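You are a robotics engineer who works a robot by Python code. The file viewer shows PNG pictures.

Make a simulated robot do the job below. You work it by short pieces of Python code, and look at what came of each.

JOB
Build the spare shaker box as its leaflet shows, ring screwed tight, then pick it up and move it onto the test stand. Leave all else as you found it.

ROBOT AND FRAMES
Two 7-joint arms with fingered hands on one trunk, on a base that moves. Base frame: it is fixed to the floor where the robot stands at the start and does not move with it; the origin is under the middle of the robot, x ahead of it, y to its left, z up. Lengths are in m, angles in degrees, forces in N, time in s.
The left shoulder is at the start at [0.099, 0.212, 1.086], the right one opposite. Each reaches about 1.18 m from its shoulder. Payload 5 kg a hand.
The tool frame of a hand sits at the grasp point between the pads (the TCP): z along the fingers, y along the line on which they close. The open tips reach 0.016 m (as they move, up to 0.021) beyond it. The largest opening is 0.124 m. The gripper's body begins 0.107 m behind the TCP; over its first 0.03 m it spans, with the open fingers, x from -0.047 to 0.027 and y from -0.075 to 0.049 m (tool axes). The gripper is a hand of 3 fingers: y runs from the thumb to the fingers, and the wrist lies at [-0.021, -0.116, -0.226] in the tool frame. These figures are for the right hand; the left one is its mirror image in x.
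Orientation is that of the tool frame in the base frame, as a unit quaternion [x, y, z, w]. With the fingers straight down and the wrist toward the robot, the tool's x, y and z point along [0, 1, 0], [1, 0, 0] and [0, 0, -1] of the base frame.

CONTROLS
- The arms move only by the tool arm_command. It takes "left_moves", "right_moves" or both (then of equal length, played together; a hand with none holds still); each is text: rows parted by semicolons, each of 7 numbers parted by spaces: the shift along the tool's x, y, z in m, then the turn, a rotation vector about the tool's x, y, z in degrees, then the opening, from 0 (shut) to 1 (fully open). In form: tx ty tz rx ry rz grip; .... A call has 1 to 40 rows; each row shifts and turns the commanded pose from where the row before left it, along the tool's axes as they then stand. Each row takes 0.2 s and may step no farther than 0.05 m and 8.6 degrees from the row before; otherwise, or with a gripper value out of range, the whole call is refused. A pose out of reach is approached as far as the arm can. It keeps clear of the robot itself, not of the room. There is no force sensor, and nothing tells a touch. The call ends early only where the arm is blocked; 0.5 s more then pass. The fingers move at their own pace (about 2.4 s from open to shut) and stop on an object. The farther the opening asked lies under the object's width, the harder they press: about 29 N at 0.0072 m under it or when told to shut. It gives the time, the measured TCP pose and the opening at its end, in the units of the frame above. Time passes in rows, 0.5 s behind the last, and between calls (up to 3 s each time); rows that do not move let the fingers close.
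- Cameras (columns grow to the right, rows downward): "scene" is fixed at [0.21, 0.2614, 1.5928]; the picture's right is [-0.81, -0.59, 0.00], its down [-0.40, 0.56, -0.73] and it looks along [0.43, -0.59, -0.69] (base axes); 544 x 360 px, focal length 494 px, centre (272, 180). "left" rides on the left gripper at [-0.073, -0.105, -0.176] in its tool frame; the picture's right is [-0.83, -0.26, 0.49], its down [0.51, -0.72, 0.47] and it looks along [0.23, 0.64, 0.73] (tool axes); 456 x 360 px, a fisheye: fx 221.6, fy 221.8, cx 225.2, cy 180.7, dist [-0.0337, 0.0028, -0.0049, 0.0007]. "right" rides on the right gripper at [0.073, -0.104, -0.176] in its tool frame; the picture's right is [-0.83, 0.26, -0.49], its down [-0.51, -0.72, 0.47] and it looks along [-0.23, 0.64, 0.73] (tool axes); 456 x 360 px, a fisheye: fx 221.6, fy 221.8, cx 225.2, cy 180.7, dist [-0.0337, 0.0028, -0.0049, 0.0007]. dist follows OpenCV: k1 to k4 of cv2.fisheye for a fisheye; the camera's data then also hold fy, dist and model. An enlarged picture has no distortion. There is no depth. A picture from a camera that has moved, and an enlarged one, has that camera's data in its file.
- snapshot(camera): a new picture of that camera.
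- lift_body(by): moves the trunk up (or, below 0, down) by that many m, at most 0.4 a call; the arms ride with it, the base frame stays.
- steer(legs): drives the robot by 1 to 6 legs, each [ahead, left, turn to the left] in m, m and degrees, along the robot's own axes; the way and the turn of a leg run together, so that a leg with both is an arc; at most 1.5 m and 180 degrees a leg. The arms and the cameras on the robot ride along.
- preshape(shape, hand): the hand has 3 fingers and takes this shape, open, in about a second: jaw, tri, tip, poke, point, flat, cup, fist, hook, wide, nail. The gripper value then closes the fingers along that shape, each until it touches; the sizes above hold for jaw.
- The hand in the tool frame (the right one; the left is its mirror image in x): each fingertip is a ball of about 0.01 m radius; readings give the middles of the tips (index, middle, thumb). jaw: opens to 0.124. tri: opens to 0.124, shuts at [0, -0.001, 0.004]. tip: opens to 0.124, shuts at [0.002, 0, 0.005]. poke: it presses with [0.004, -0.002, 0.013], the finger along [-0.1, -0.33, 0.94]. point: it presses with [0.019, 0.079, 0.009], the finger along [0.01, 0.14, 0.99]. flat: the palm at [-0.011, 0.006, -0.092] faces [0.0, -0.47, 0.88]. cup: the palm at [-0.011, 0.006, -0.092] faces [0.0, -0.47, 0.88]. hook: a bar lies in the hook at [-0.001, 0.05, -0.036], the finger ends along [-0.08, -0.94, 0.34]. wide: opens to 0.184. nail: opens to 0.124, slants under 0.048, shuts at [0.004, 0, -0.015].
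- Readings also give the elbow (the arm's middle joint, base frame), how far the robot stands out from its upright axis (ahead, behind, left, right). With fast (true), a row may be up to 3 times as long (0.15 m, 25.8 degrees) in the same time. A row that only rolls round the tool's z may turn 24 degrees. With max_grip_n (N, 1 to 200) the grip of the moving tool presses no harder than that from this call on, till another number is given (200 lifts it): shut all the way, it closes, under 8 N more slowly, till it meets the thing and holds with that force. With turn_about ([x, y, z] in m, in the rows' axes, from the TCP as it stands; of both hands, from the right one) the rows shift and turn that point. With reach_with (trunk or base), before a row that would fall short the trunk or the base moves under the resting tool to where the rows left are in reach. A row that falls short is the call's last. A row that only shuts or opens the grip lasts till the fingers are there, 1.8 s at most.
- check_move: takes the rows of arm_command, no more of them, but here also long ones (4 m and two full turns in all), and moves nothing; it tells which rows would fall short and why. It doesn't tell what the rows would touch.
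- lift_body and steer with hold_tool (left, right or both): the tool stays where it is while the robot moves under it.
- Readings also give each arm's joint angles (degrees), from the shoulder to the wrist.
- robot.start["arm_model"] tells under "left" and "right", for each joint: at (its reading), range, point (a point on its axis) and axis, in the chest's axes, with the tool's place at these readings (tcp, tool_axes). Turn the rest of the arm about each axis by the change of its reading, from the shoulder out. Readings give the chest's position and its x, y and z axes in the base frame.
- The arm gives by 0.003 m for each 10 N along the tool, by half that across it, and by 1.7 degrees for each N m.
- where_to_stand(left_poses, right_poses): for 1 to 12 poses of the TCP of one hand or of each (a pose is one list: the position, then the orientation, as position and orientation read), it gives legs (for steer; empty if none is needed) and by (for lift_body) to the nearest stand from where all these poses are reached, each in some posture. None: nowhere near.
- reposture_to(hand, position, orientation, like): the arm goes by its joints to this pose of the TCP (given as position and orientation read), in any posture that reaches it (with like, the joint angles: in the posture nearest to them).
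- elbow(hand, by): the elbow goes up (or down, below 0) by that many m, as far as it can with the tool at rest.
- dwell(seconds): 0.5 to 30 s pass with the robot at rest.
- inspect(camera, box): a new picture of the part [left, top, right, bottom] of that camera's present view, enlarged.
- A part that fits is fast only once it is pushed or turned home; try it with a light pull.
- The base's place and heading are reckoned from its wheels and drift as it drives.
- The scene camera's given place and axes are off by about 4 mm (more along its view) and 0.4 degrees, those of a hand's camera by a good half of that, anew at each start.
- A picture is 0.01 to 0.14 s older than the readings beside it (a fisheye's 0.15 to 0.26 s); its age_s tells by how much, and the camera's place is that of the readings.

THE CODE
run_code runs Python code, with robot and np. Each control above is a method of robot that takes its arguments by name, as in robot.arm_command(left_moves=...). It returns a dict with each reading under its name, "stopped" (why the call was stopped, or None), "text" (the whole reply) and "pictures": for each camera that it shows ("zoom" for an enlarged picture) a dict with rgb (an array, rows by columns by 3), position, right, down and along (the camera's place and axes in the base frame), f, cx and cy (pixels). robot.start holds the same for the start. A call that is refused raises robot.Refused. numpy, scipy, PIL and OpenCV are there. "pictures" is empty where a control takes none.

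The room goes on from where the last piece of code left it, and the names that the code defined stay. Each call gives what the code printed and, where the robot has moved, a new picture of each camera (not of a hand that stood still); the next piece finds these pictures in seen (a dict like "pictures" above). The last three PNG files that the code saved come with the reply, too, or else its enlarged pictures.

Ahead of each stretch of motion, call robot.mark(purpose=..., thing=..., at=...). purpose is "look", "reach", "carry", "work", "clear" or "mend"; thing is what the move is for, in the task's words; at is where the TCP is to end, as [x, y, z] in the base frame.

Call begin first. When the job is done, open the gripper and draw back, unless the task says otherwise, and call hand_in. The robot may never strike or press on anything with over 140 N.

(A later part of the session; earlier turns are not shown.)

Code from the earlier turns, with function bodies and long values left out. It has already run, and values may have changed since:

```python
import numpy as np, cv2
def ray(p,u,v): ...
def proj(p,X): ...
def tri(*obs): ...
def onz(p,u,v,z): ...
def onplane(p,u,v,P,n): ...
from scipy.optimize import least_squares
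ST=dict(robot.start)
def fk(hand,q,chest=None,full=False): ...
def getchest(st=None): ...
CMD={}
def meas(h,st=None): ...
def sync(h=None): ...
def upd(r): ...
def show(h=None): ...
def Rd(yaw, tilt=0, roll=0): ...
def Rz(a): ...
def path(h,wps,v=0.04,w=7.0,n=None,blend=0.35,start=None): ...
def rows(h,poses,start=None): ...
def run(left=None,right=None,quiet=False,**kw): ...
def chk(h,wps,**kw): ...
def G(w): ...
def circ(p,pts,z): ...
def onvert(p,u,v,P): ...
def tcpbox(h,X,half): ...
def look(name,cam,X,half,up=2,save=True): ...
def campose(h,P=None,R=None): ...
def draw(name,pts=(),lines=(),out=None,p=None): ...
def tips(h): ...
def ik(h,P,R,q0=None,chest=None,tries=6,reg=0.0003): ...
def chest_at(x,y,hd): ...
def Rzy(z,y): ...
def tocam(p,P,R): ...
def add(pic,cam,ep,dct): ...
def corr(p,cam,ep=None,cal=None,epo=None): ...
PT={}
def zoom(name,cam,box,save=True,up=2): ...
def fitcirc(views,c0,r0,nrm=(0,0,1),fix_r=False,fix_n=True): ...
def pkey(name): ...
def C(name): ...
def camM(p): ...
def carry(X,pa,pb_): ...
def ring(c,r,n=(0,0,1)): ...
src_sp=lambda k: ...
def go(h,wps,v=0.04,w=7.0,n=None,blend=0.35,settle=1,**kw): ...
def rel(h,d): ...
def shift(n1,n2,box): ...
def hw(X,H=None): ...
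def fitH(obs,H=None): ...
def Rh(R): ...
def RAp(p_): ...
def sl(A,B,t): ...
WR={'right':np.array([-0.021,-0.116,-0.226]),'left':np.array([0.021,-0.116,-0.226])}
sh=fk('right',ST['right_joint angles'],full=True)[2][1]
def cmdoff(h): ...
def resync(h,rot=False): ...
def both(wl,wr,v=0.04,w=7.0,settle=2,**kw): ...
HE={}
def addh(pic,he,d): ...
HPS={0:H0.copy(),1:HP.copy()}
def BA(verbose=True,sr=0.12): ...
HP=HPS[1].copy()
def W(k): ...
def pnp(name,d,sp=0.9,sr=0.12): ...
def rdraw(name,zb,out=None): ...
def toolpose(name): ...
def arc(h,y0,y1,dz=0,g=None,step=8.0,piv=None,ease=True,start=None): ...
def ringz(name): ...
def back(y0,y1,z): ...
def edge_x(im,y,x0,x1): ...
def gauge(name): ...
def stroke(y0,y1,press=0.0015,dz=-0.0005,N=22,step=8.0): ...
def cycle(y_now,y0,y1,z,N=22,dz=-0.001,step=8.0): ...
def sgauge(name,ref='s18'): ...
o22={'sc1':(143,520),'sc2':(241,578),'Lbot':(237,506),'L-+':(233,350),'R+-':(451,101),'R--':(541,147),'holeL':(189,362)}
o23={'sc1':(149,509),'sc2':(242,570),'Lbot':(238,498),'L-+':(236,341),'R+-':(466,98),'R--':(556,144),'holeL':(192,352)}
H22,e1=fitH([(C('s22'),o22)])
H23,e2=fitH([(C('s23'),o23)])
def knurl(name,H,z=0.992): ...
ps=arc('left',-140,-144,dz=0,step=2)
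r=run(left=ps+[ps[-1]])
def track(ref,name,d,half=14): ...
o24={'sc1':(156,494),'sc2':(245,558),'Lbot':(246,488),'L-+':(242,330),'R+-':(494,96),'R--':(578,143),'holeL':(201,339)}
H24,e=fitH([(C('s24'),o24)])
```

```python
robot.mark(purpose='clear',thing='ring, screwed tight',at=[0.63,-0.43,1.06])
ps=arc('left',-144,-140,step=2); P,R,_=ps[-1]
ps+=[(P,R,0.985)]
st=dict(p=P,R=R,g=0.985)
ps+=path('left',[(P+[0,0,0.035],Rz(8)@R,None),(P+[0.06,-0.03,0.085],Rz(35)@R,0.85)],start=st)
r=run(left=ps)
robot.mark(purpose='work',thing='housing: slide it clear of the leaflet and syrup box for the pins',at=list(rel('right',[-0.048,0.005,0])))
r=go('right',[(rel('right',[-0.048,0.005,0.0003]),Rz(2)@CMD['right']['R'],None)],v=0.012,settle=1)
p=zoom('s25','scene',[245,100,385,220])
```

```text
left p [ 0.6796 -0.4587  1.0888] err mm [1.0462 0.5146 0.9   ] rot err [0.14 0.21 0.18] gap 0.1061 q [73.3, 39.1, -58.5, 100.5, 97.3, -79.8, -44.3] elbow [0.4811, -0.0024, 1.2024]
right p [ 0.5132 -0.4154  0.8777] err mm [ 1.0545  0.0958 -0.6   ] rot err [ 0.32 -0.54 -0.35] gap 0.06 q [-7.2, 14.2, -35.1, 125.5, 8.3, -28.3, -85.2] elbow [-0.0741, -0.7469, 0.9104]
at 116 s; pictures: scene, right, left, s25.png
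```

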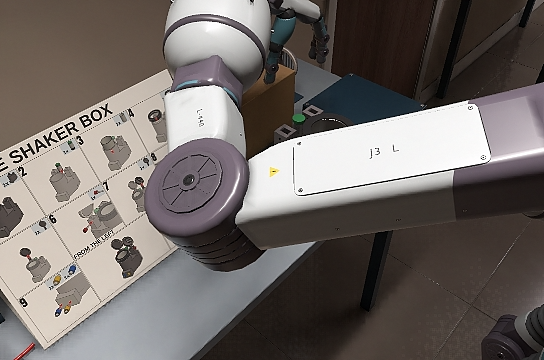

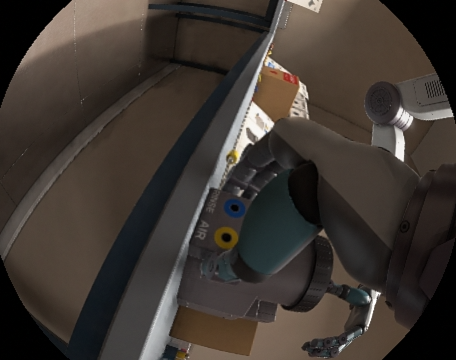

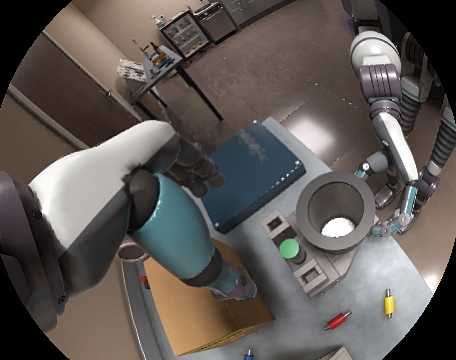

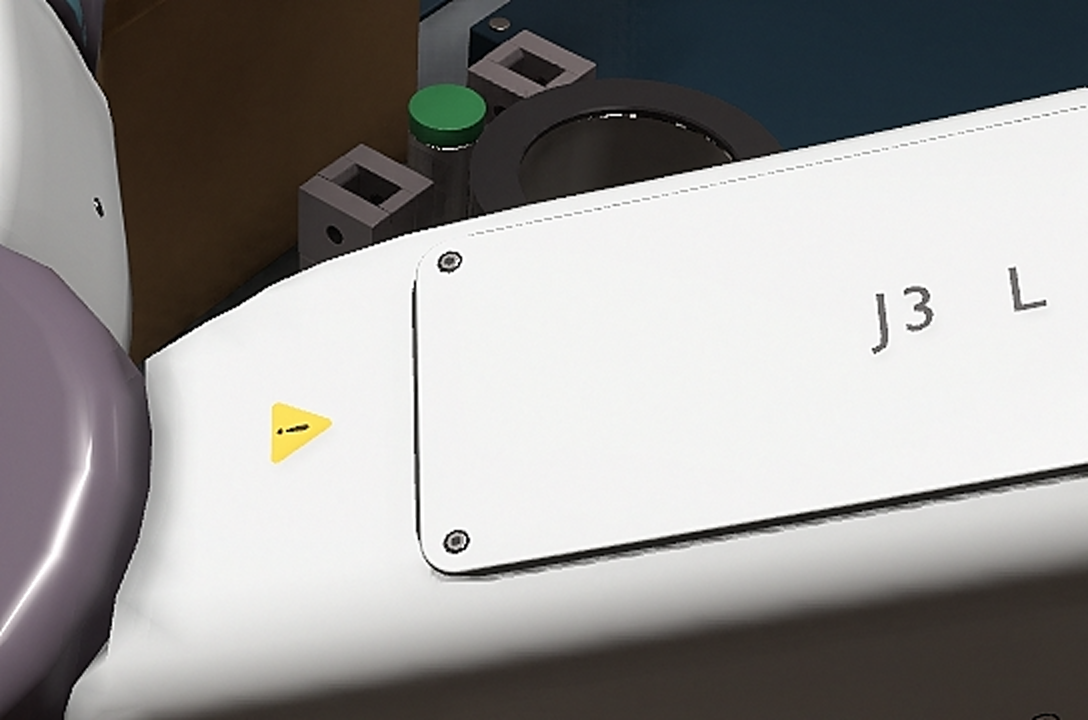

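```python
HP,e=fitH([(C('s25'),{'L++':(299,185),'L+-':(361,143),'L--':(433,181),'L-+':(372,224),'R++':(468,69),'R+-':(523,29),'R--':(596,64),'holeL':(334,235)})],np.array([0.57,-0.42,-7])); print(HP,e)
ce,cd,cr1=C('e'),C('d'),C('r1')
nrm=Rz(-5.5)@[0,1,0]
D1=fitcirc([(ce,[(466,160),(520,94),(570,115),(610,180),(623,235),(490,243)]),(cd,[(700,266),(640,310),(560,410),(527,470),(540,482)]),(cr1,[(675,366),(640,400),(620,460)])],[0.94,-0.655,0.95],0.043,nrm,fix_n=False)
D2=fitcirc([(ce,[(648,240),(710,177),(770,205),(812,280),(813,345)]),(cd,[(655,396),(560,475),(490,570),(470,612)]),(cr1,[(545,383),(500,425),(478,500),(490,570)])],[0.84,-0.645,0.95],0.043,nrm,fix_n=False)
print(D1,D2,sep='\n')
print('plain back',fitcirc([(cr1,[(705,392),(735,450),(715,530),(665,575),(643,520),(660,430)])],[0.94,-0.67,0.95],0.038,nrm))
print('grill',fitcirc([(cr1,[(600,460),(627,500),(610,570),(575,600),(555,545),(572,485)])],[0.84,-0.67,0.95],0.025,nrm))
print('pins',tri((cd,438,352),(C('l7'),771,129)),tri((cd,407,412),(C('l7'),839,235)))
p=zoom('l25','left',[255,160,385,300])
```

```text
[ 0.5713 -0.4236 -5.7271] [-0.2  1.2  0.2  0.   0.2 -0.3 -0.3  1.7 -0.2 -1.6  1.3  0.2 -1.2  0.1  0.2 -1.4]
(array([ 0.933 , -0.6597,  0.9502]), np.float64(0.04182142030401263), array([-0.05  ,  0.9915, -0.1204]), array([ -7.4,  11.1,   9.4,  -6.5, -10.6,   2.2,  16.9, -24.3, -12.2,   9.2,   8.8,   7. , -32.4, -18. ]))
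(array([ 0.8419, -0.6584,  0.9442]), np.float64(0.04236464096746204), array([0.0879, 0.9956, 0.0318]), array([ 0.9, -0.7,  0.7, -0.5,  0.6, -1.4,  0.7, -0.8,  0.9,  0.5,  0.5,  0.2, -1.7]))
plain back (array([ 0.8793, -0.7061,  0.9684]), np.float64(0.037996183758148866), array([ 0.0958,  0.9954, -0.    ]), array([-1.8,  1.8,  0.5, -0.5, -0.9,  3.4]))
grill (array([ 0.775 , -0.7117,  0.9759]), np.float64(0.024999540289849218), array([0.0958, 0.9954, 0.    ]), array([ 1.1, -0.2, -2.3,  1.7, -1.6, -0.9]))
pins (array([ 0.9686, -0.6236,  0.9003]), array([0.0003, 0.0003])) (array([ 0.9189, -0.6179,  0.9005]), array([0.0001, 0.0001]))
at 116 s; pictures: l25.png
```

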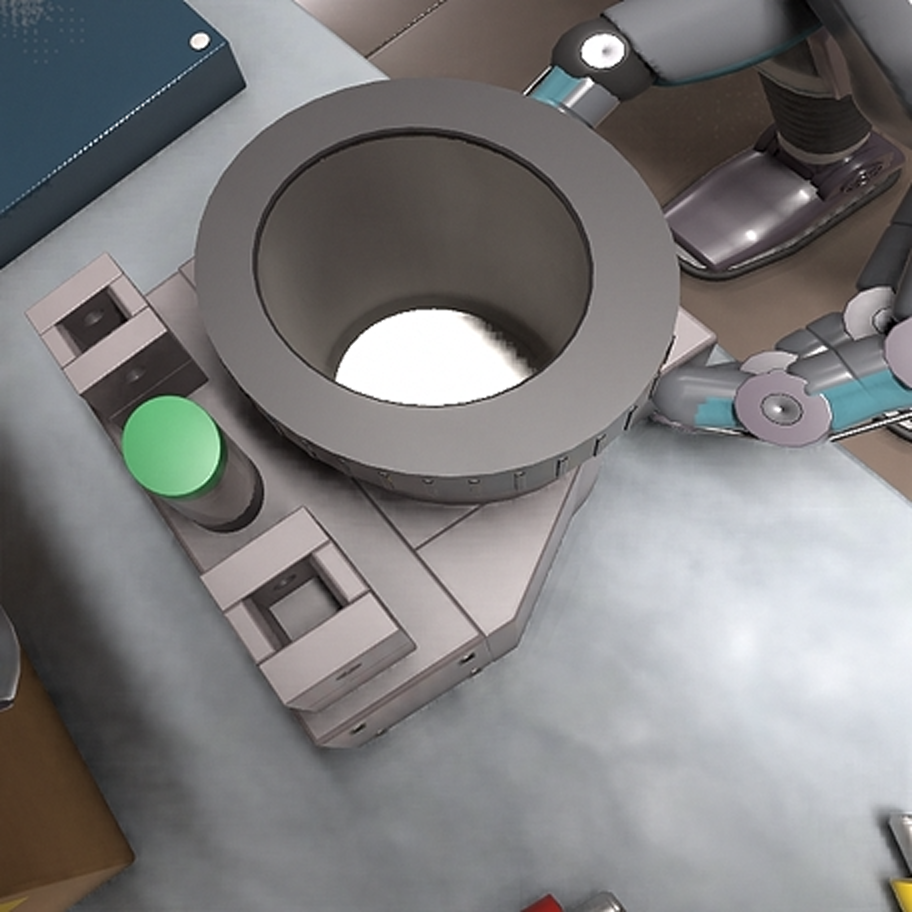

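```python
DP=np.array([0.942,-0.668,0.944])
Rdish=Rd(-95.5,0,20)
if Rdish[0,2]<0: Rdish=Rd(-95.5,0,-20)
print(Rdish)
hov=DP+[0,-0.005,0]-Rdish[:,2]*0.105
wl=[([0.80,-0.58,1.10],sl(CMD['left']['R'],Rdish,0.6),0.55),(hov,Rdish,G(0.05))]
chk('left',wl+[(hov+Rdish[:,2]*0.08,Rdish,None)])
def RDp(p_): return Rh(Rzy([0,np.cos(np.radians(p_)),-np.sin(np.radians(p_))],[1,0,0]))
RD=RDp(22); c=CMD['right']
BACK=hw([0.074,-0.095,0.972])
wr=[(c['p']-c['R'][:,2]*0.04+[0,0,0.005],None,G(0.09)),([0.47,-0.54,0.965],Rd(38,25),0.4),([0.58,-0.58,0.99],sl(Rd(38,25),RD,0.75),0.1),(BACK,RD,0.0)]
st=dict(c); st['g']=G(0.09)
pr=path('right',wr,start=st,w=8)
for P,R,g in pr[::2]:
    Wr=P+R@WR['right']; print(P.round(3),Wr.round(3),np.linalg.norm(Wr-sh).round(3),(P+R@[0.073,-0.104,-0.176]).round(3),[np.linalg.norm((P+R@np.array(t))[:2]-HP[:2]).round(3) for t in ([0.009,0.01+g*0.062,0.005],[-0.016,0.01+g*0.062,0.005],[0,-0.01-g*0.062,0.004])])
print(len(pr)); print(robot.check_move(right_moves=rows('right',pr))['text'])
```

```text
[[ 0.9354 -0.0958  0.3404]
 [-0.0901 -0.9954 -0.0328]
 [ 0.342   0.     -0.9397]]
every row is in reach
left fingertips at the last pose, as now bent (base frame): [[0.921, -0.733, 0.96], [0.944, -0.737, 0.968], [0.941, -0.61, 0.964]]
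[ 0.496 -0.415  0.886] [ 0.285 -0.518  0.983] 0.47 [ 0.3   -0.507  0.878] [np.float64(0.095), np.float64(0.088), np.float64(0.088)]
[ 0.474 -0.429  0.905] [ 0.268 -0.532  1.014] 0.433 [ 0.273 -0.51   0.91 ] [np.float64(0.102), np.float64(0.091), np.float64(0.115)]
[ 0.473 -0.455  0.919] [ 0.278 -0.561  1.045] 0.405 [ 0.268 -0.519  0.947] [np.float64(0.089), np.float64(0.074), np.float64(0.132)]
[ 0.472 -0.481  0.933] [ 0.291 -0.593  1.073] 0.384 [ 0.269 -0.533  0.987] [np.float64(0.086), np.float64(0.074), np.float64(0.148)]
[ 0.471 -0.506  0.947] [ 0.306 -0.629  1.097] 0.371 [ 0.275 -0.552  1.029] [np.float64(0.094), np.float64(0.091), np.float64(0.164)]
[ 0.476 -0.529  0.959] [ 0.326 -0.665  1.115] 0.372 [ 0.293 -0.575  1.067] [np.float64(0.107), np.float64(0.112), np.float64(0.173)]
[ 0.493 -0.547  0.969] [ 0.355 -0.701  1.118] 0.393 [ 0.325 -0.601  1.095] [np.float64(0.115), np.float64(0.128), np.float64(0.17)]
[ 0.522 -0.559  0.977] [ 0.39  -0.732  1.11 ] 0.43 [ 0.368 -0.627  1.113] [np.float64(0.122), np.float64(0.139), np.float64(0.158)]
[ 0.553 -0.57   0.984] [ 0.424 -0.759  1.097] 0.469 [ 0.413 -0.656  1.125] [np.float64(0.134), np.float64(0.152), np.float64(0.151)]
[ 0.587 -0.571  0.987] [ 0.456 -0.77   1.077] 0.508 [ 0.459 -0.676  1.128] [np.float64(0.141), np.float64(0.156), np.float64(0.144)]
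[ 0.627 -0.534  0.975] [ 0.491 -0.738  1.044] 0.55 [ 0.509 -0.655  1.11 ] [np.float64(0.123), np.float64(0.131), np.float64(0.115)]
22
every row is in reach
right fingertips at the last pose, as now bent (base frame): [[0.673, -0.523, 0.979], [0.674, -0.531, 0.957], [0.591, -0.518, 0.971]]
at 116 s; pictures: scene
```

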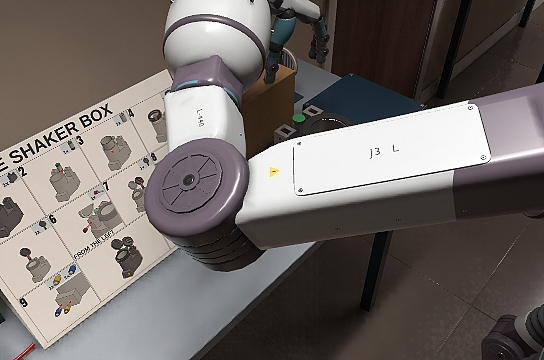

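```python
robot.mark(purpose='reach',thing='plain dish (left hand); right side of the housing, to back it up (right hand)',at=[0.935,-0.673,0.965])
wr[0]=(c['p']-c['R'][:,2]*0.043+[0,0,0.012],None,G(0.09))
pr=[(c['p'],c['R'],G(0.09))]+path('right',wr,start=st,w=7.5)
pl=path('left',wl,n=len(pr))
r=run(left=pl+[pl[-1]]*2,right=pr+[pr[-1]]*2)
print(resync('left'),resync('right'))
p=look('l26','left',DP+[-0.02,0,0],62)
p=look('r12','right',hw([0.06,0,0.98]),60)
p=look('r13','right',DP+[-0.05,0,0],45)
```

```text
left p [ 0.9049 -0.6701  1.0428] err mm [-1.3532 -0.542   0.1323] rot err [ 0.14 -0.06  0.06] gap 0.05 q [79.9, 10.6, -63.2, 61.1, 77.1, -60.4, -55.7] elbow [0.5518, -0.2353, 1.2115]
right p [ 0.6348 -0.5261  0.9732] err mm [-0.6454 -0.6046  1.2   ] rot err [ 0.28 -0.55 -0.01] gap 0.0 q [10.8, 11.6, -6.2, 114.4, 60.8, -55.8, 30.3] elbow [0.0762, -0.7592, 0.8947]
[-0.4 -0.7  0. ] [-0.5 -0.4  0.6]
at 122 s; pictures: scene, right, left, l26.png, r12.png, r13.png
```

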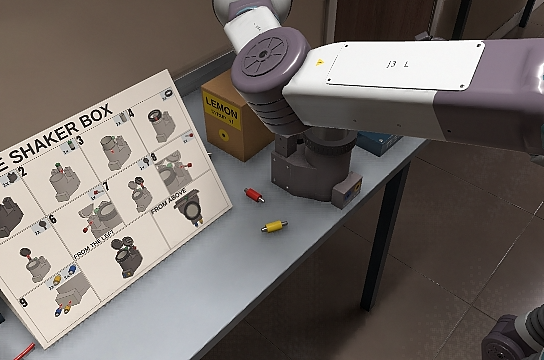

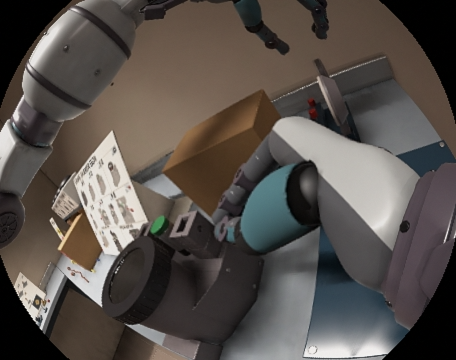

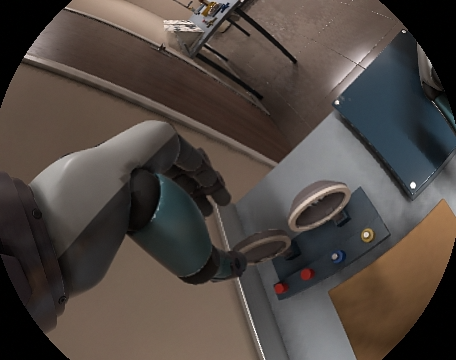

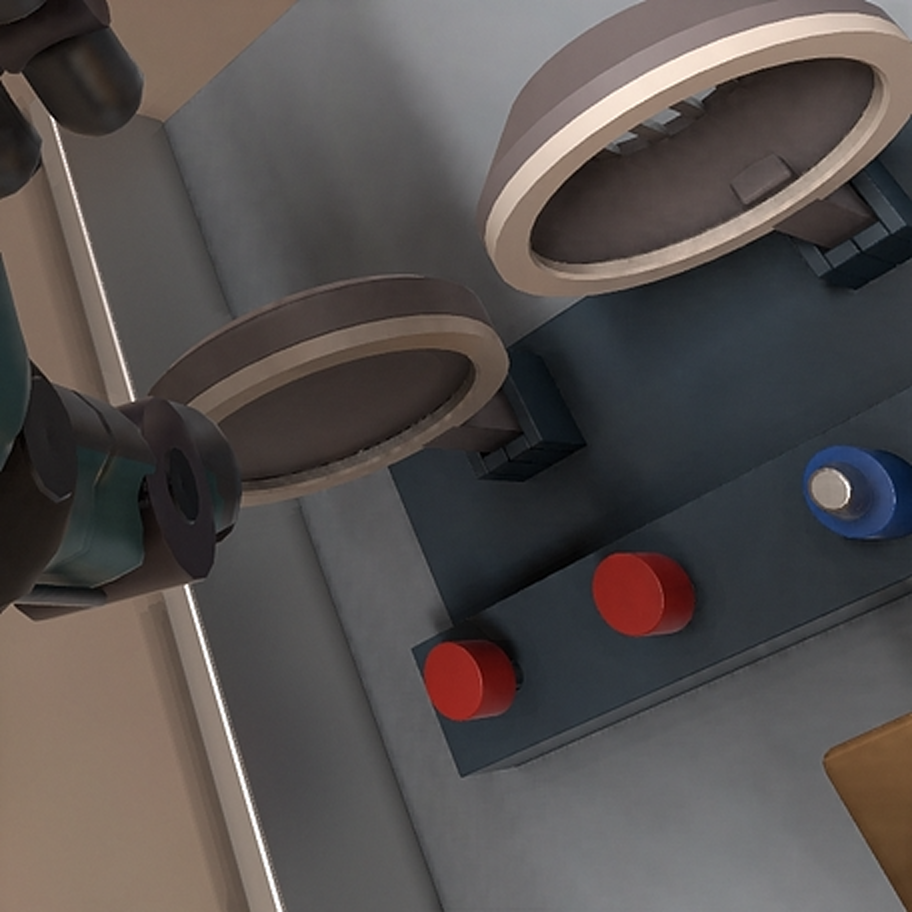

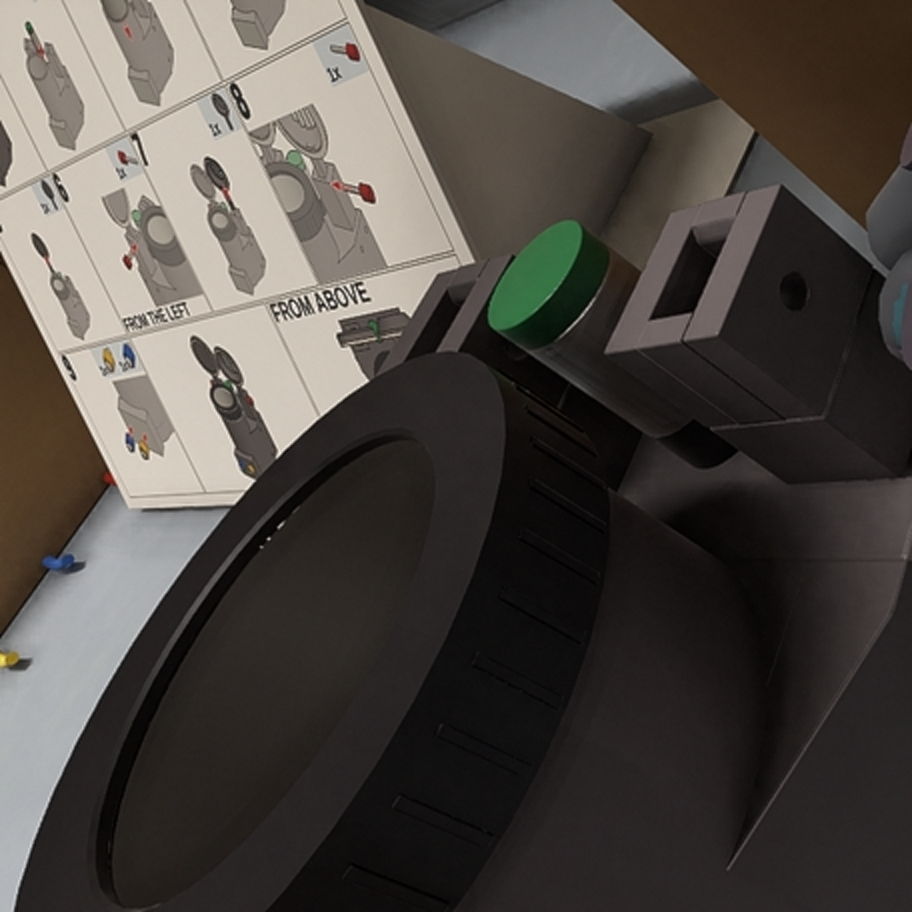

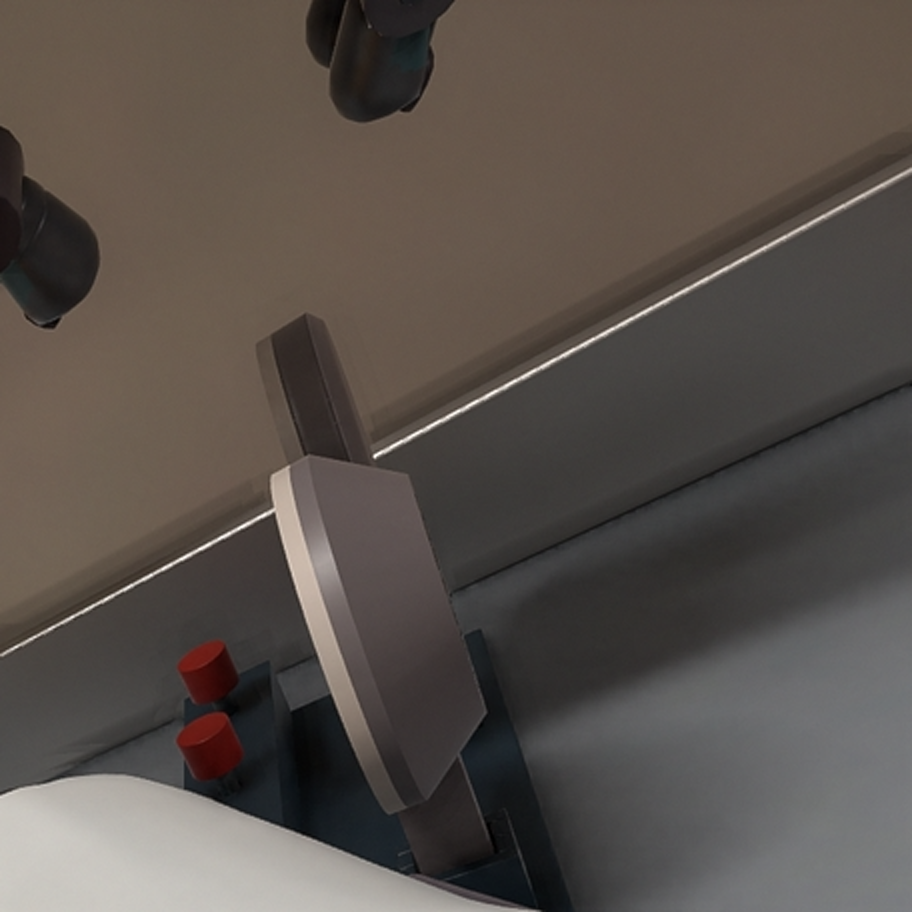

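```python
add('l26','left',1,{'pin1':(627,594),'pin2':(453,681),'boxRB':(823,757),'bluetip':(829,488),'rackBL':(463,776)})
add('r13','right',1,{'pin1':(203,729),'pin2':(202,657)})
add('l7','left',1,{'pin1':(839,235),'pin2':(771,129),'boxLB':(306,303),'boxL':(382,716)})
add('d','right',0,{'pin1':(407,412),'pin2':(438,352),'bluetip':(377,471)})
HPS[2]=HP.copy()
addh('r12',2,{'R++':(672,213),'R+-':(780,184),'R--':(717,337),'R-+':(606,355),'holeR':(793,291),'L+-':(514,254),'L++':(437,273)})
addh('s25',2,{'L++':(299,185),'L+-':(361,143),'L--':(433,181),'L-+':(372,224),'R++':(468,69),'R+-':(523,29),'R--':(596,64),'holeL':(334,235),'scr1':(499,24)})
addh('l25',2,{'L++':(281,706),'L+-':(201,577),'L--':(303,506),'L-+':(399,627),'R++':(80,397),'R+-':(25,313),'R--':(106,253),'R-+':(167,330),'scr2':(200,41),'holeL':(349,671),'holeRi':(135,374),'Lbot':(417,646)})
for k in('l26','r13','l7'): HE[k]=2
BA(); HP=HPS[2].copy(); print(PT['pin1'],PT['pin2'],PT['bluetip'],PT['yeltip'])
```

```text
{'left': array([ 2.5337, -0.3926,  1.5219,  0.1547, -0.098 ,  0.0854]), 'right': array([-0.0104,  0.5634,  0.9418,  0.0212, -0.0753,  0.283 ]), 'scene': array([ 1.6963,  0.3325,  5.8989,  0.0439, -0.4091,  0.0432])} {0: array([-2.0546,  1.8011, -0.2957])} {0: array([ 0.6178, -0.4273, -6.3122]), 1: array([ 0.619 , -0.4267, -5.3162]), 2: array([ 0.5704, -0.4242, -5.6066])} dz 0.26375287100318867
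a rms 0.83 [] []
b rms 1.11 [ 0.05 -0.24 -0.33 -0.01 -0.01  0.05] []
c rms 1.41 [ 0.05 -0.24 -0.33 -0.01 -0.01  0.05] []
d rms 0.78 [ 0.05 -0.24 -0.33 -0.01 -0.01  0.05] []
e rms 1.34 [] [('boxLB', array([-4., -1.]))]
l1 rms 1.0 [-0.59  1.78 -0.26 -0.1  -0.01  0.06] []
l14 rms 0.77 [-0.05  0.3  -0.38  0.06 -0.03  0.06] []
l2 rms 0.83 [ 0.5  -0.22  0.08 -0.16  0.01  0.03] []
l25 rms 1.16 [ 0.14 -1.02  0.18  0.03 -0.04  0.02] []
l26 rms 0.43 [ 0.54 -0.13  0.3   0.03  0.11 -0.  ] []
l4 rms 0.38 [ 0.28 -0.71  0.16  0.01 -0.02 -0.05] []
l7 rms 0.97 [ 0.1   0.03  0.29  0.04 -0.04 -0.06] []
r1 rms 0.9 [ 0.25  0.09 -0.4   0.14  0.08 -0.07] []
r12 rms 0.96 [ 0.02 -0.84  1.99  0.   -0.02  0.12] []
r13 rms 0.5 [ 0.02 -0.84  1.99  0.   -0.02  0.12] []
r2 rms 1.68 [-0.33  1.23 -0.45 -0.11 -0.08 -0.01] [('leafBR', array([-4., -2.]))]
r3 rms 2.11 [-0.33  1.23 -0.45 -0.11 -0.08 -0.01] [('boxR0', array([ 6., -0.]))]
s14 rms 1.21 [] [('leafBR', array([ 1., -6.]))]
s2 rms 0.97 [] []
s25 rms 0.75 [] []
s3 rms 0.84 [] []
[ 0.9217 -0.6198  0.8994] [ 0.9712 -0.6252  0.8993] [ 0.8719 -0.6144  0.9022] [ 0.8218 -0.6078  0.902 ]
at 122 s; pictures: none, as the robot has not moved
```

```python
def cdist(p,c,r,nn,pts):
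    uv=proj(p,ringN(c,r,nn)); cc_=uv.mean(0); out=[]
    for q in pts:
        q=np.array(q,float); A=uv[:-1];B=uv[1:]; t=np.clip(((q-A)*(B-A)).sum(1)/((B-A)**2).sum(1),0,1); D=np.linalg.norm(A+t[:,None]*(B-A)-q,axis=1); i=D.argmin()
        e=B[i]-A[i]; out.append(D[i]*np.sign(e[0]*(q-A[i])[1]-e[1]*(q-A[i])[0]))
    return np.array(out)
def ringN(c,r,n,N=181):
    n=np.array(n,float);n/=np.linalg.norm(n);e1=np.cross(n,[0.3,0.5,0.8]);e1/=np.linalg.norm(e1);e2=np.cross(n,e1);th=np.linspace(0,2*np.pi,N)
    return np.array(c)+r*(np.outer(np.cos(th),e1)+np.outer(np.sin(th),e2))
def fitdish(obs,c0,yaw,r0=0.0424):
    def f_(x):
        nn=Rz(x[3])@[np.cos(np.radians(x[4])),0,np.sin(np.radians(x[4]))]
        return np.r_[np.concatenate([cdist(p,x[:3]/1000-nn*d,x[5]/1000,nn,pts) for p,d,pts in obs]),(x[3]-yaw)/2,x[4]/2,(x[5]-r0*1000)*2]
    s_=least_squares(f_,np.r_[np.array(c0)*1000,yaw,0,r0*1000],loss='soft_l1',f_scale=2); print(s_.x.round(2),s_.fun[:-3].round(1)); return s_.x
l26,r13,ce,cd=C('l26'),C('r13'),C('e'),C('d')
x1=fitdish([(l26,0,[(250,504),(330,490),(420,450),(485,405),(509,365)]),(l26,0.004,[(190,400),(280,350),(380,318),(450,313)]),(r13,0,[(257,350),(266,395),(280,450)]),(r13,0.004,[(272,336),(290,410)]),(ce,0,[(466,160),(490,243),(490,105)])],[0.942,-0.668,0.944],84.5)
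x2=fitdish([(l26,0,[(486,255),(520,290),(600,293),(720,252),(840,180)]),(l26,0.004,[(520,170),(620,92),(740,35),(840,13)]),(r13,0,[(271,480),(290,570),(330,700),(385,810)]),(r13,0.004,[(287,468),(312,560),(355,690),(402,808)]),(ce,0,[(648,240),(670,190)])],[0.842,-0.658,0.944],84.5)
def dishlines(x,prof):
    nn=Rz(x[3])@[np.cos(np.radians(x[4])),0,np.sin(np.radians(x[4]))]
    return [ringN(x[:3]/1000-nn*d,r,nn) for d,r in prof]
PROF1=[(0,0.0424),(0,0.0345),(0.013,0.0424),(0.0165,0.037)];PROF2=[(0,0.0424),(0,0.0345),(0.008,0.0424),(0.026,0.025)]
L=dishlines(x1,PROF1)+dishlines(x2,PROF2)
draw('l26',tips('left'),L,'o1',l26);draw('r13',tips('left'),L,'o2',r13)
```

```text
[ 941.22 -669.12  943.46   83.56    0.03   42.25] [-1.9  2.2 -0.1 -0.1 -1.  -0.4 -0.6  1.1  0.9  1.  -0.7 -3.5  1.1 -0.2  0.4  0.9  0.1]
[ 842.39 -658.65  942.27   82.83   -1.01   42.87] [ 3.3 -1.7  1.8 -0.5 -3.1 -2.4 -1.5 -0.   0.8  0.8  1.4 -3.1 -0.7 -2.1  3.1  1.5 -5.8 -0.6  0.8]
at 122 s; pictures: o1.png, o2.png
```

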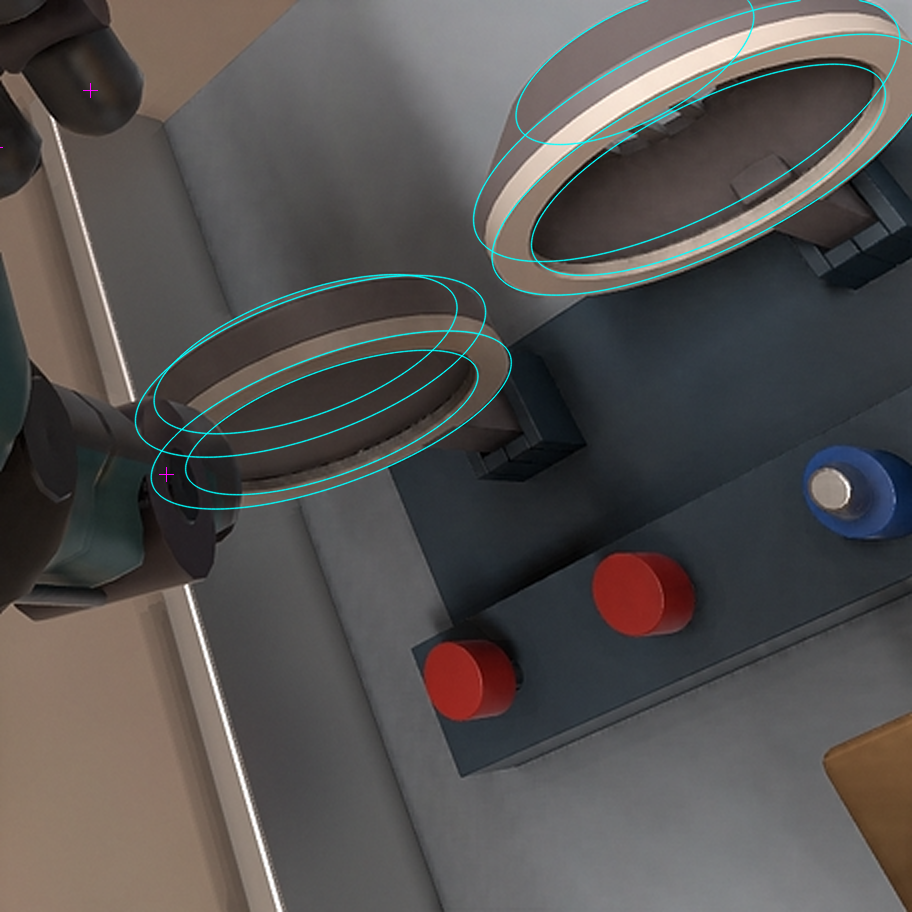

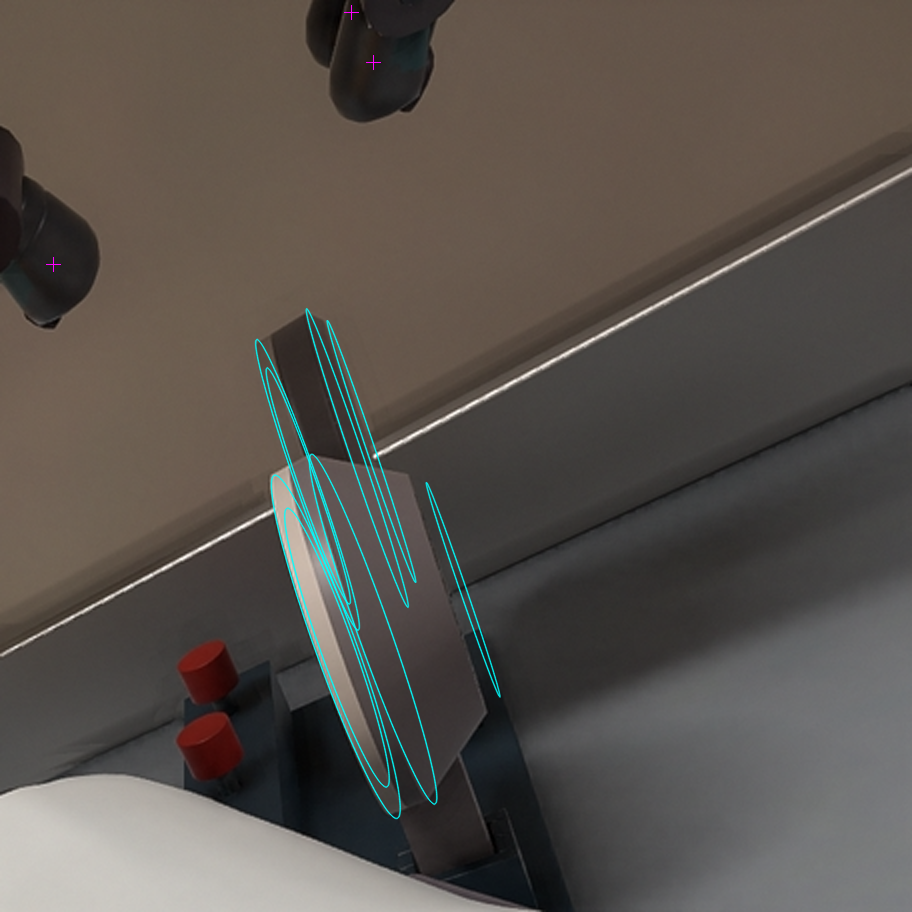

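```python
n1=Rz(x1[3])@[1,0,0]; Rdish=Rz(-0.9)@Rdish
TD=x1[:3]/1000-n1*0.0098-Rdish[:,2]*0.025-Rdish[:,0]*0.002
r=go('left',[(TD-Rdish[:,2]*0.035,Rdish,G(0.042)),(TD,Rdish,G(0.03))],v=0.022,settle=0)
c=CMD['left']
r=run(left=[(c['p'],c['R'],0.0)]*2,max_grip_n=20); print(ST['left_fingertips'])
p=look('l27','left',TD+[0,0,-0.03],60)
p=look('r14','right',DP+[-0.05,0,0],45)
L=dishlines(x1,PROF1)
draw('l27',tips('left'),L,'l27',C('l27'));draw('r14',tips('left'),L,'r14',C('r14'))
```

```text
left p [ 0.9292 -0.6786  0.9655] err mm [-0.5554 -0.9057 -0.7708] rot err [0.08 0.03 0.01] gap 0.0317 q [77.4, 5.6, -63.2, 48.6, 79.4, -56.1, -66.3] elbow [0.5425, -0.2754, 1.1956]
left p [ 0.9293 -0.6786  0.9654] err mm [-0.4554 -0.9057 -0.8708] rot err [0.08 0.03 0.01] gap 0.0088 q [77.4, 5.6, -63.2, 48.6, 79.4, -56.1, -66.3] elbow [0.5425, -0.2754, 1.1956]
[[-0.0091, 0.0117, 0.006], [0.0151, 0.0128, 0.0038], [-0.0003, -0.0138, 0.0023]]
at 125 s; pictures: scene, left, l27.png, r14.png
```

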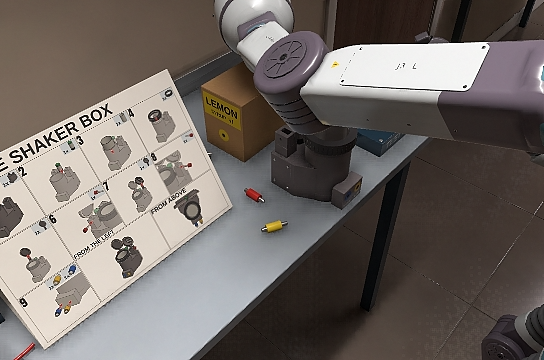

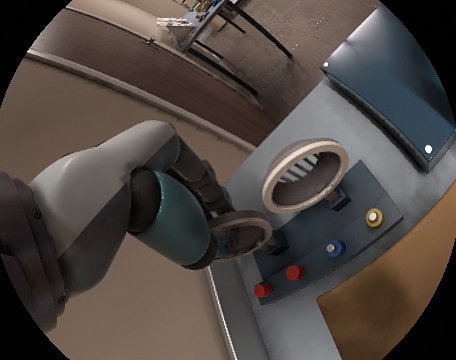

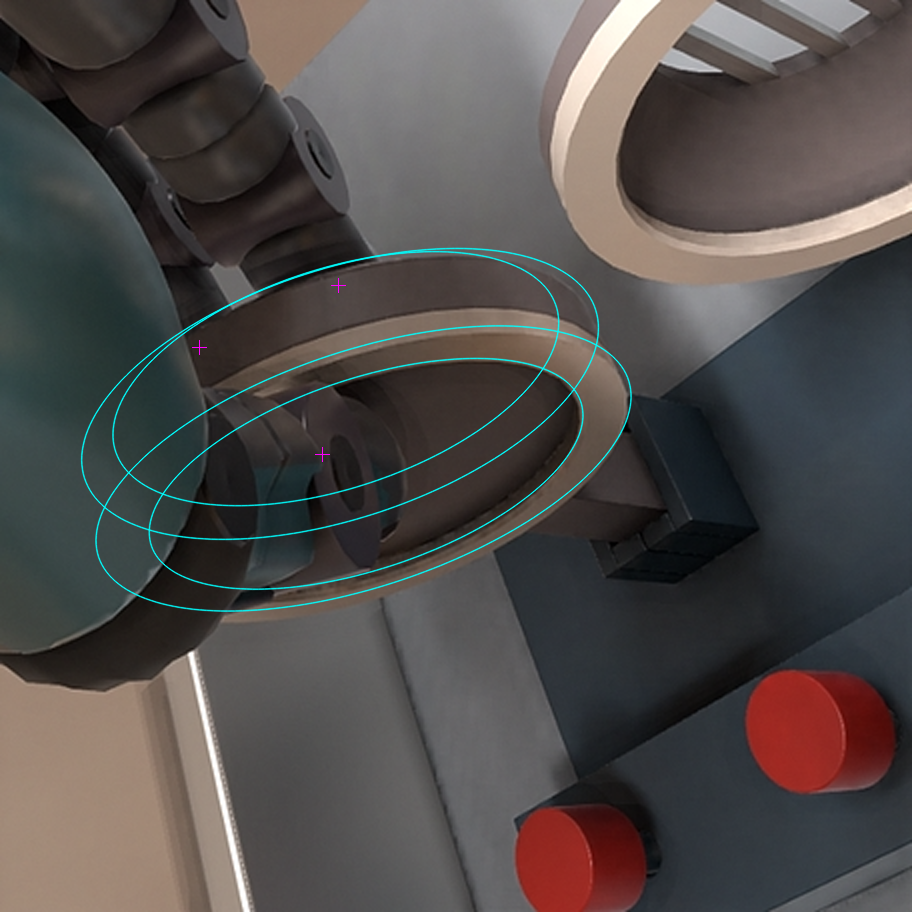

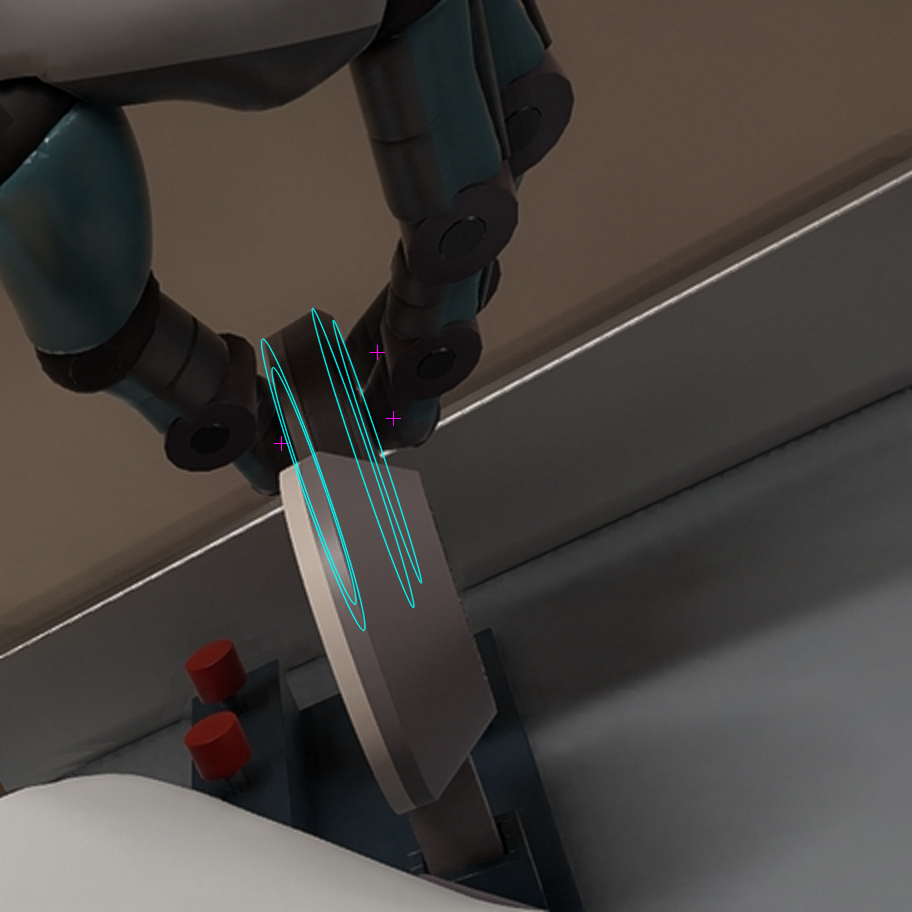

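```python
c=CMD['left']; DC=c['R'].T@(x1[:3]/1000-c['p']); DN=c['R'].T@n1; DU=c['R'].T@[0,0,1]
STEM=DC-DN*0.009-DU*0.0875
Q=Rz(180+HP[2]-x1[3]); Rpl=Q@c['R']
T=hw([0.074,0.0442,1.001])-Rpl@STEM; print(T)
wl=[(rel('left',[0,0,0.05]),None,None),(rel('left',[-0.01,0.005,0.17]),None,None),([0.76,-0.50,1.16],Rz(55)@c['R'],None),(T+[0.005,-0.005,0.025],Rz(-3)@Rpl,None),(T,Rpl,None)]
chk('left',wl+[(T-[0,0,0.04],None,None)])
```

```text
[ 0.6481 -0.3979  1.1113]
every row is in reach
left fingertips at the last pose, as now bent (base frame): [[0.66, -0.406, 1.064], [0.663, -0.383, 1.073], [0.635, -0.395, 1.069]]
at 125 s; pictures: scene
```

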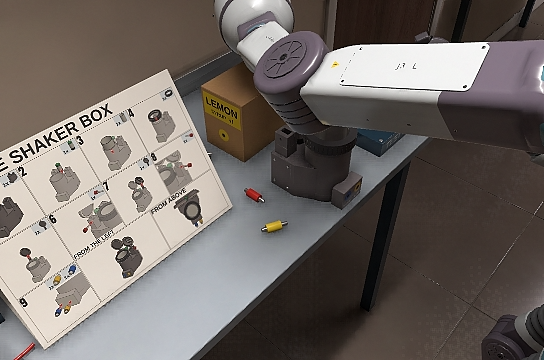

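```python
robot.mark(purpose='carry',thing='plain dish into the left socket',at=list(T-[0,0,0.04]))
ps=path('left',wl[:1],v=0.015,n=4)[:-1]
st=dict(p=ps[-1][0],R=ps[-1][1],g=0.0)
ps+=path('left',wl[1:],v=0.035,start=st)
r=run(left=ps+[ps[-1]]*2); print(resync('left'),ST['left_fingertips'])
p=look('l28','left',hw([0.074,0.0442,1.01]),55)
p=look('r15','right',hw([0.074,0.0442,1.025]),50)
p=look('s26','scene',hw([0.074,0.0442,1.02]),42)
```

```text
left p [ 0.6486 -0.3953  1.1139] err mm [0.5004 2.5945 2.5917] rot err [0.22 0.13 0.07] gap 0.0082 q [84.9, 39.8, -77.0, 127.1, 40.5, -110.7, 67.9] elbow [0.5014, -0.0075, 1.2682]
[0.  0.4 0.5] [[-0.0078, 0.0118, 0.0044], [0.0163, 0.0135, 0.0054], [-0.0003, -0.0138, 0.0023]]
at 130 s; pictures: scene, left, l28.png, r15.png, s26.png
```

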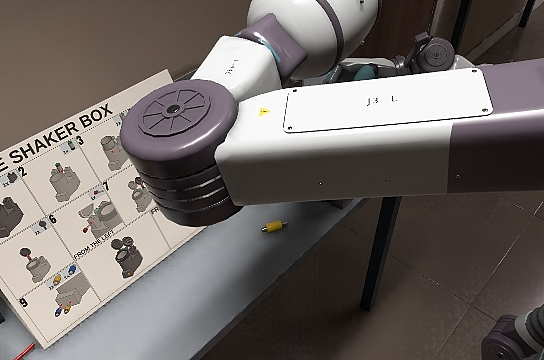

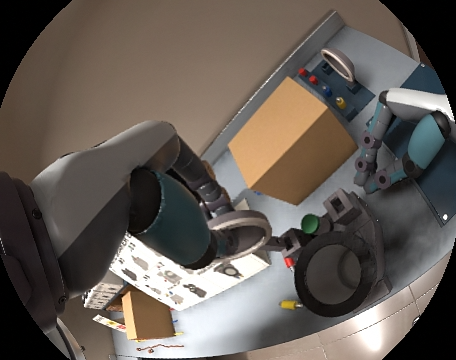

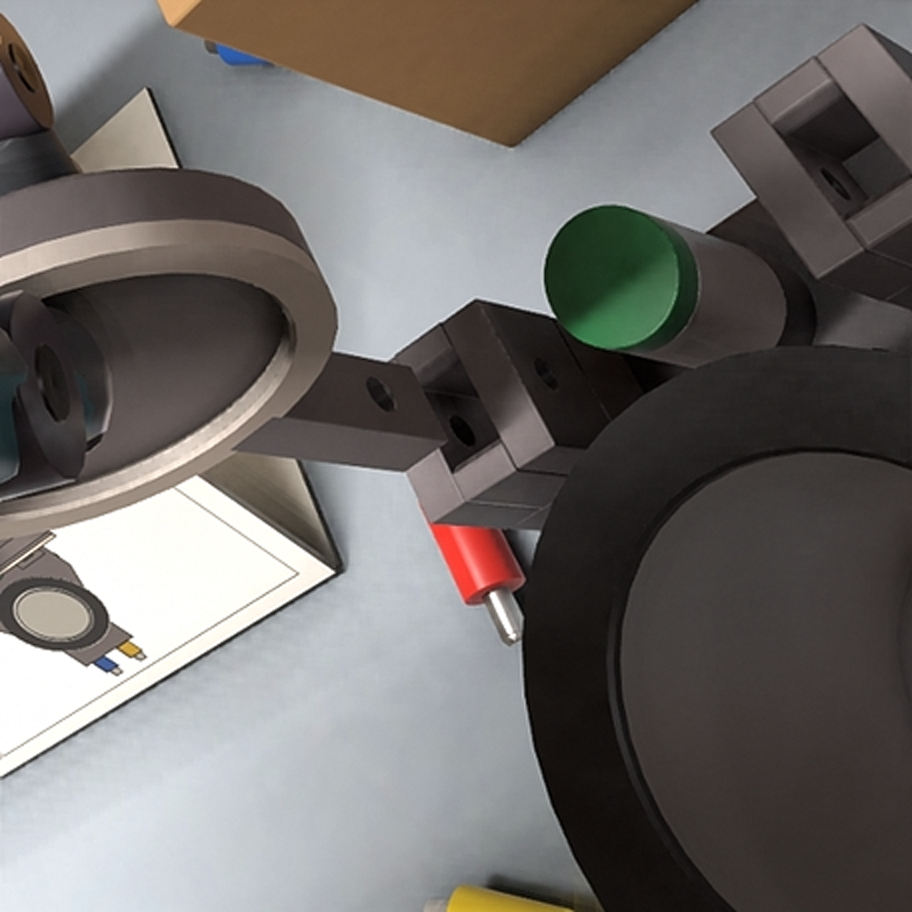

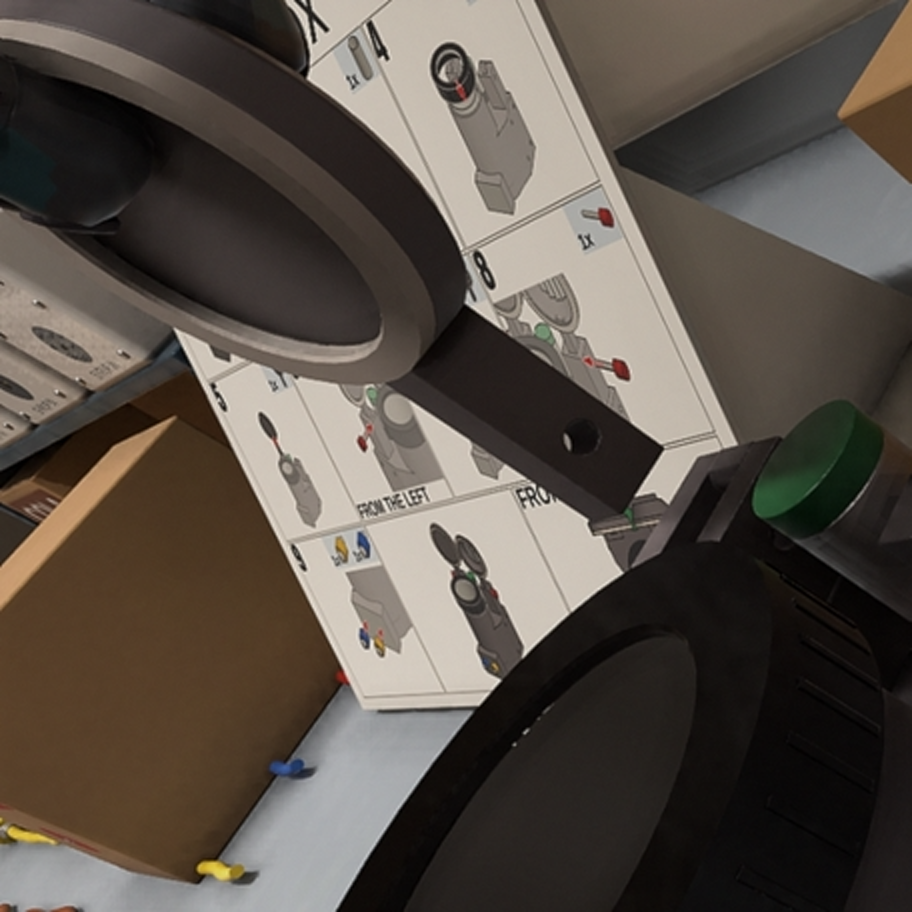

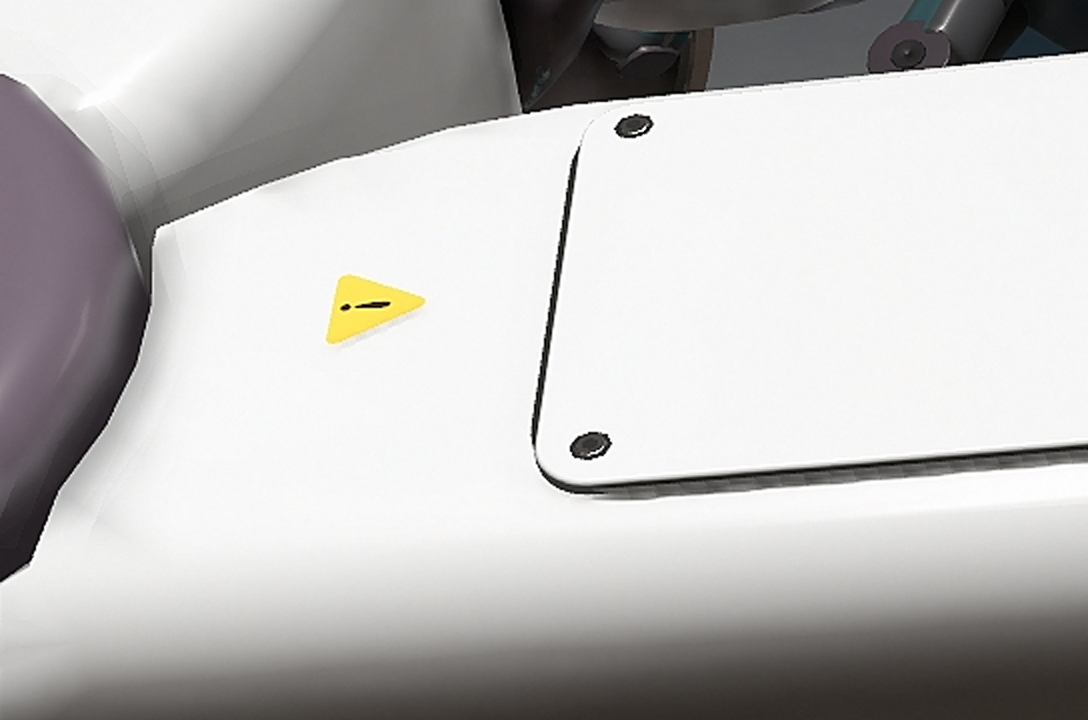

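```python
p=look('r16','right',hw([0.074,0.0,0.99]),36)
```

```text
at 130 s; pictures: r16.png
```

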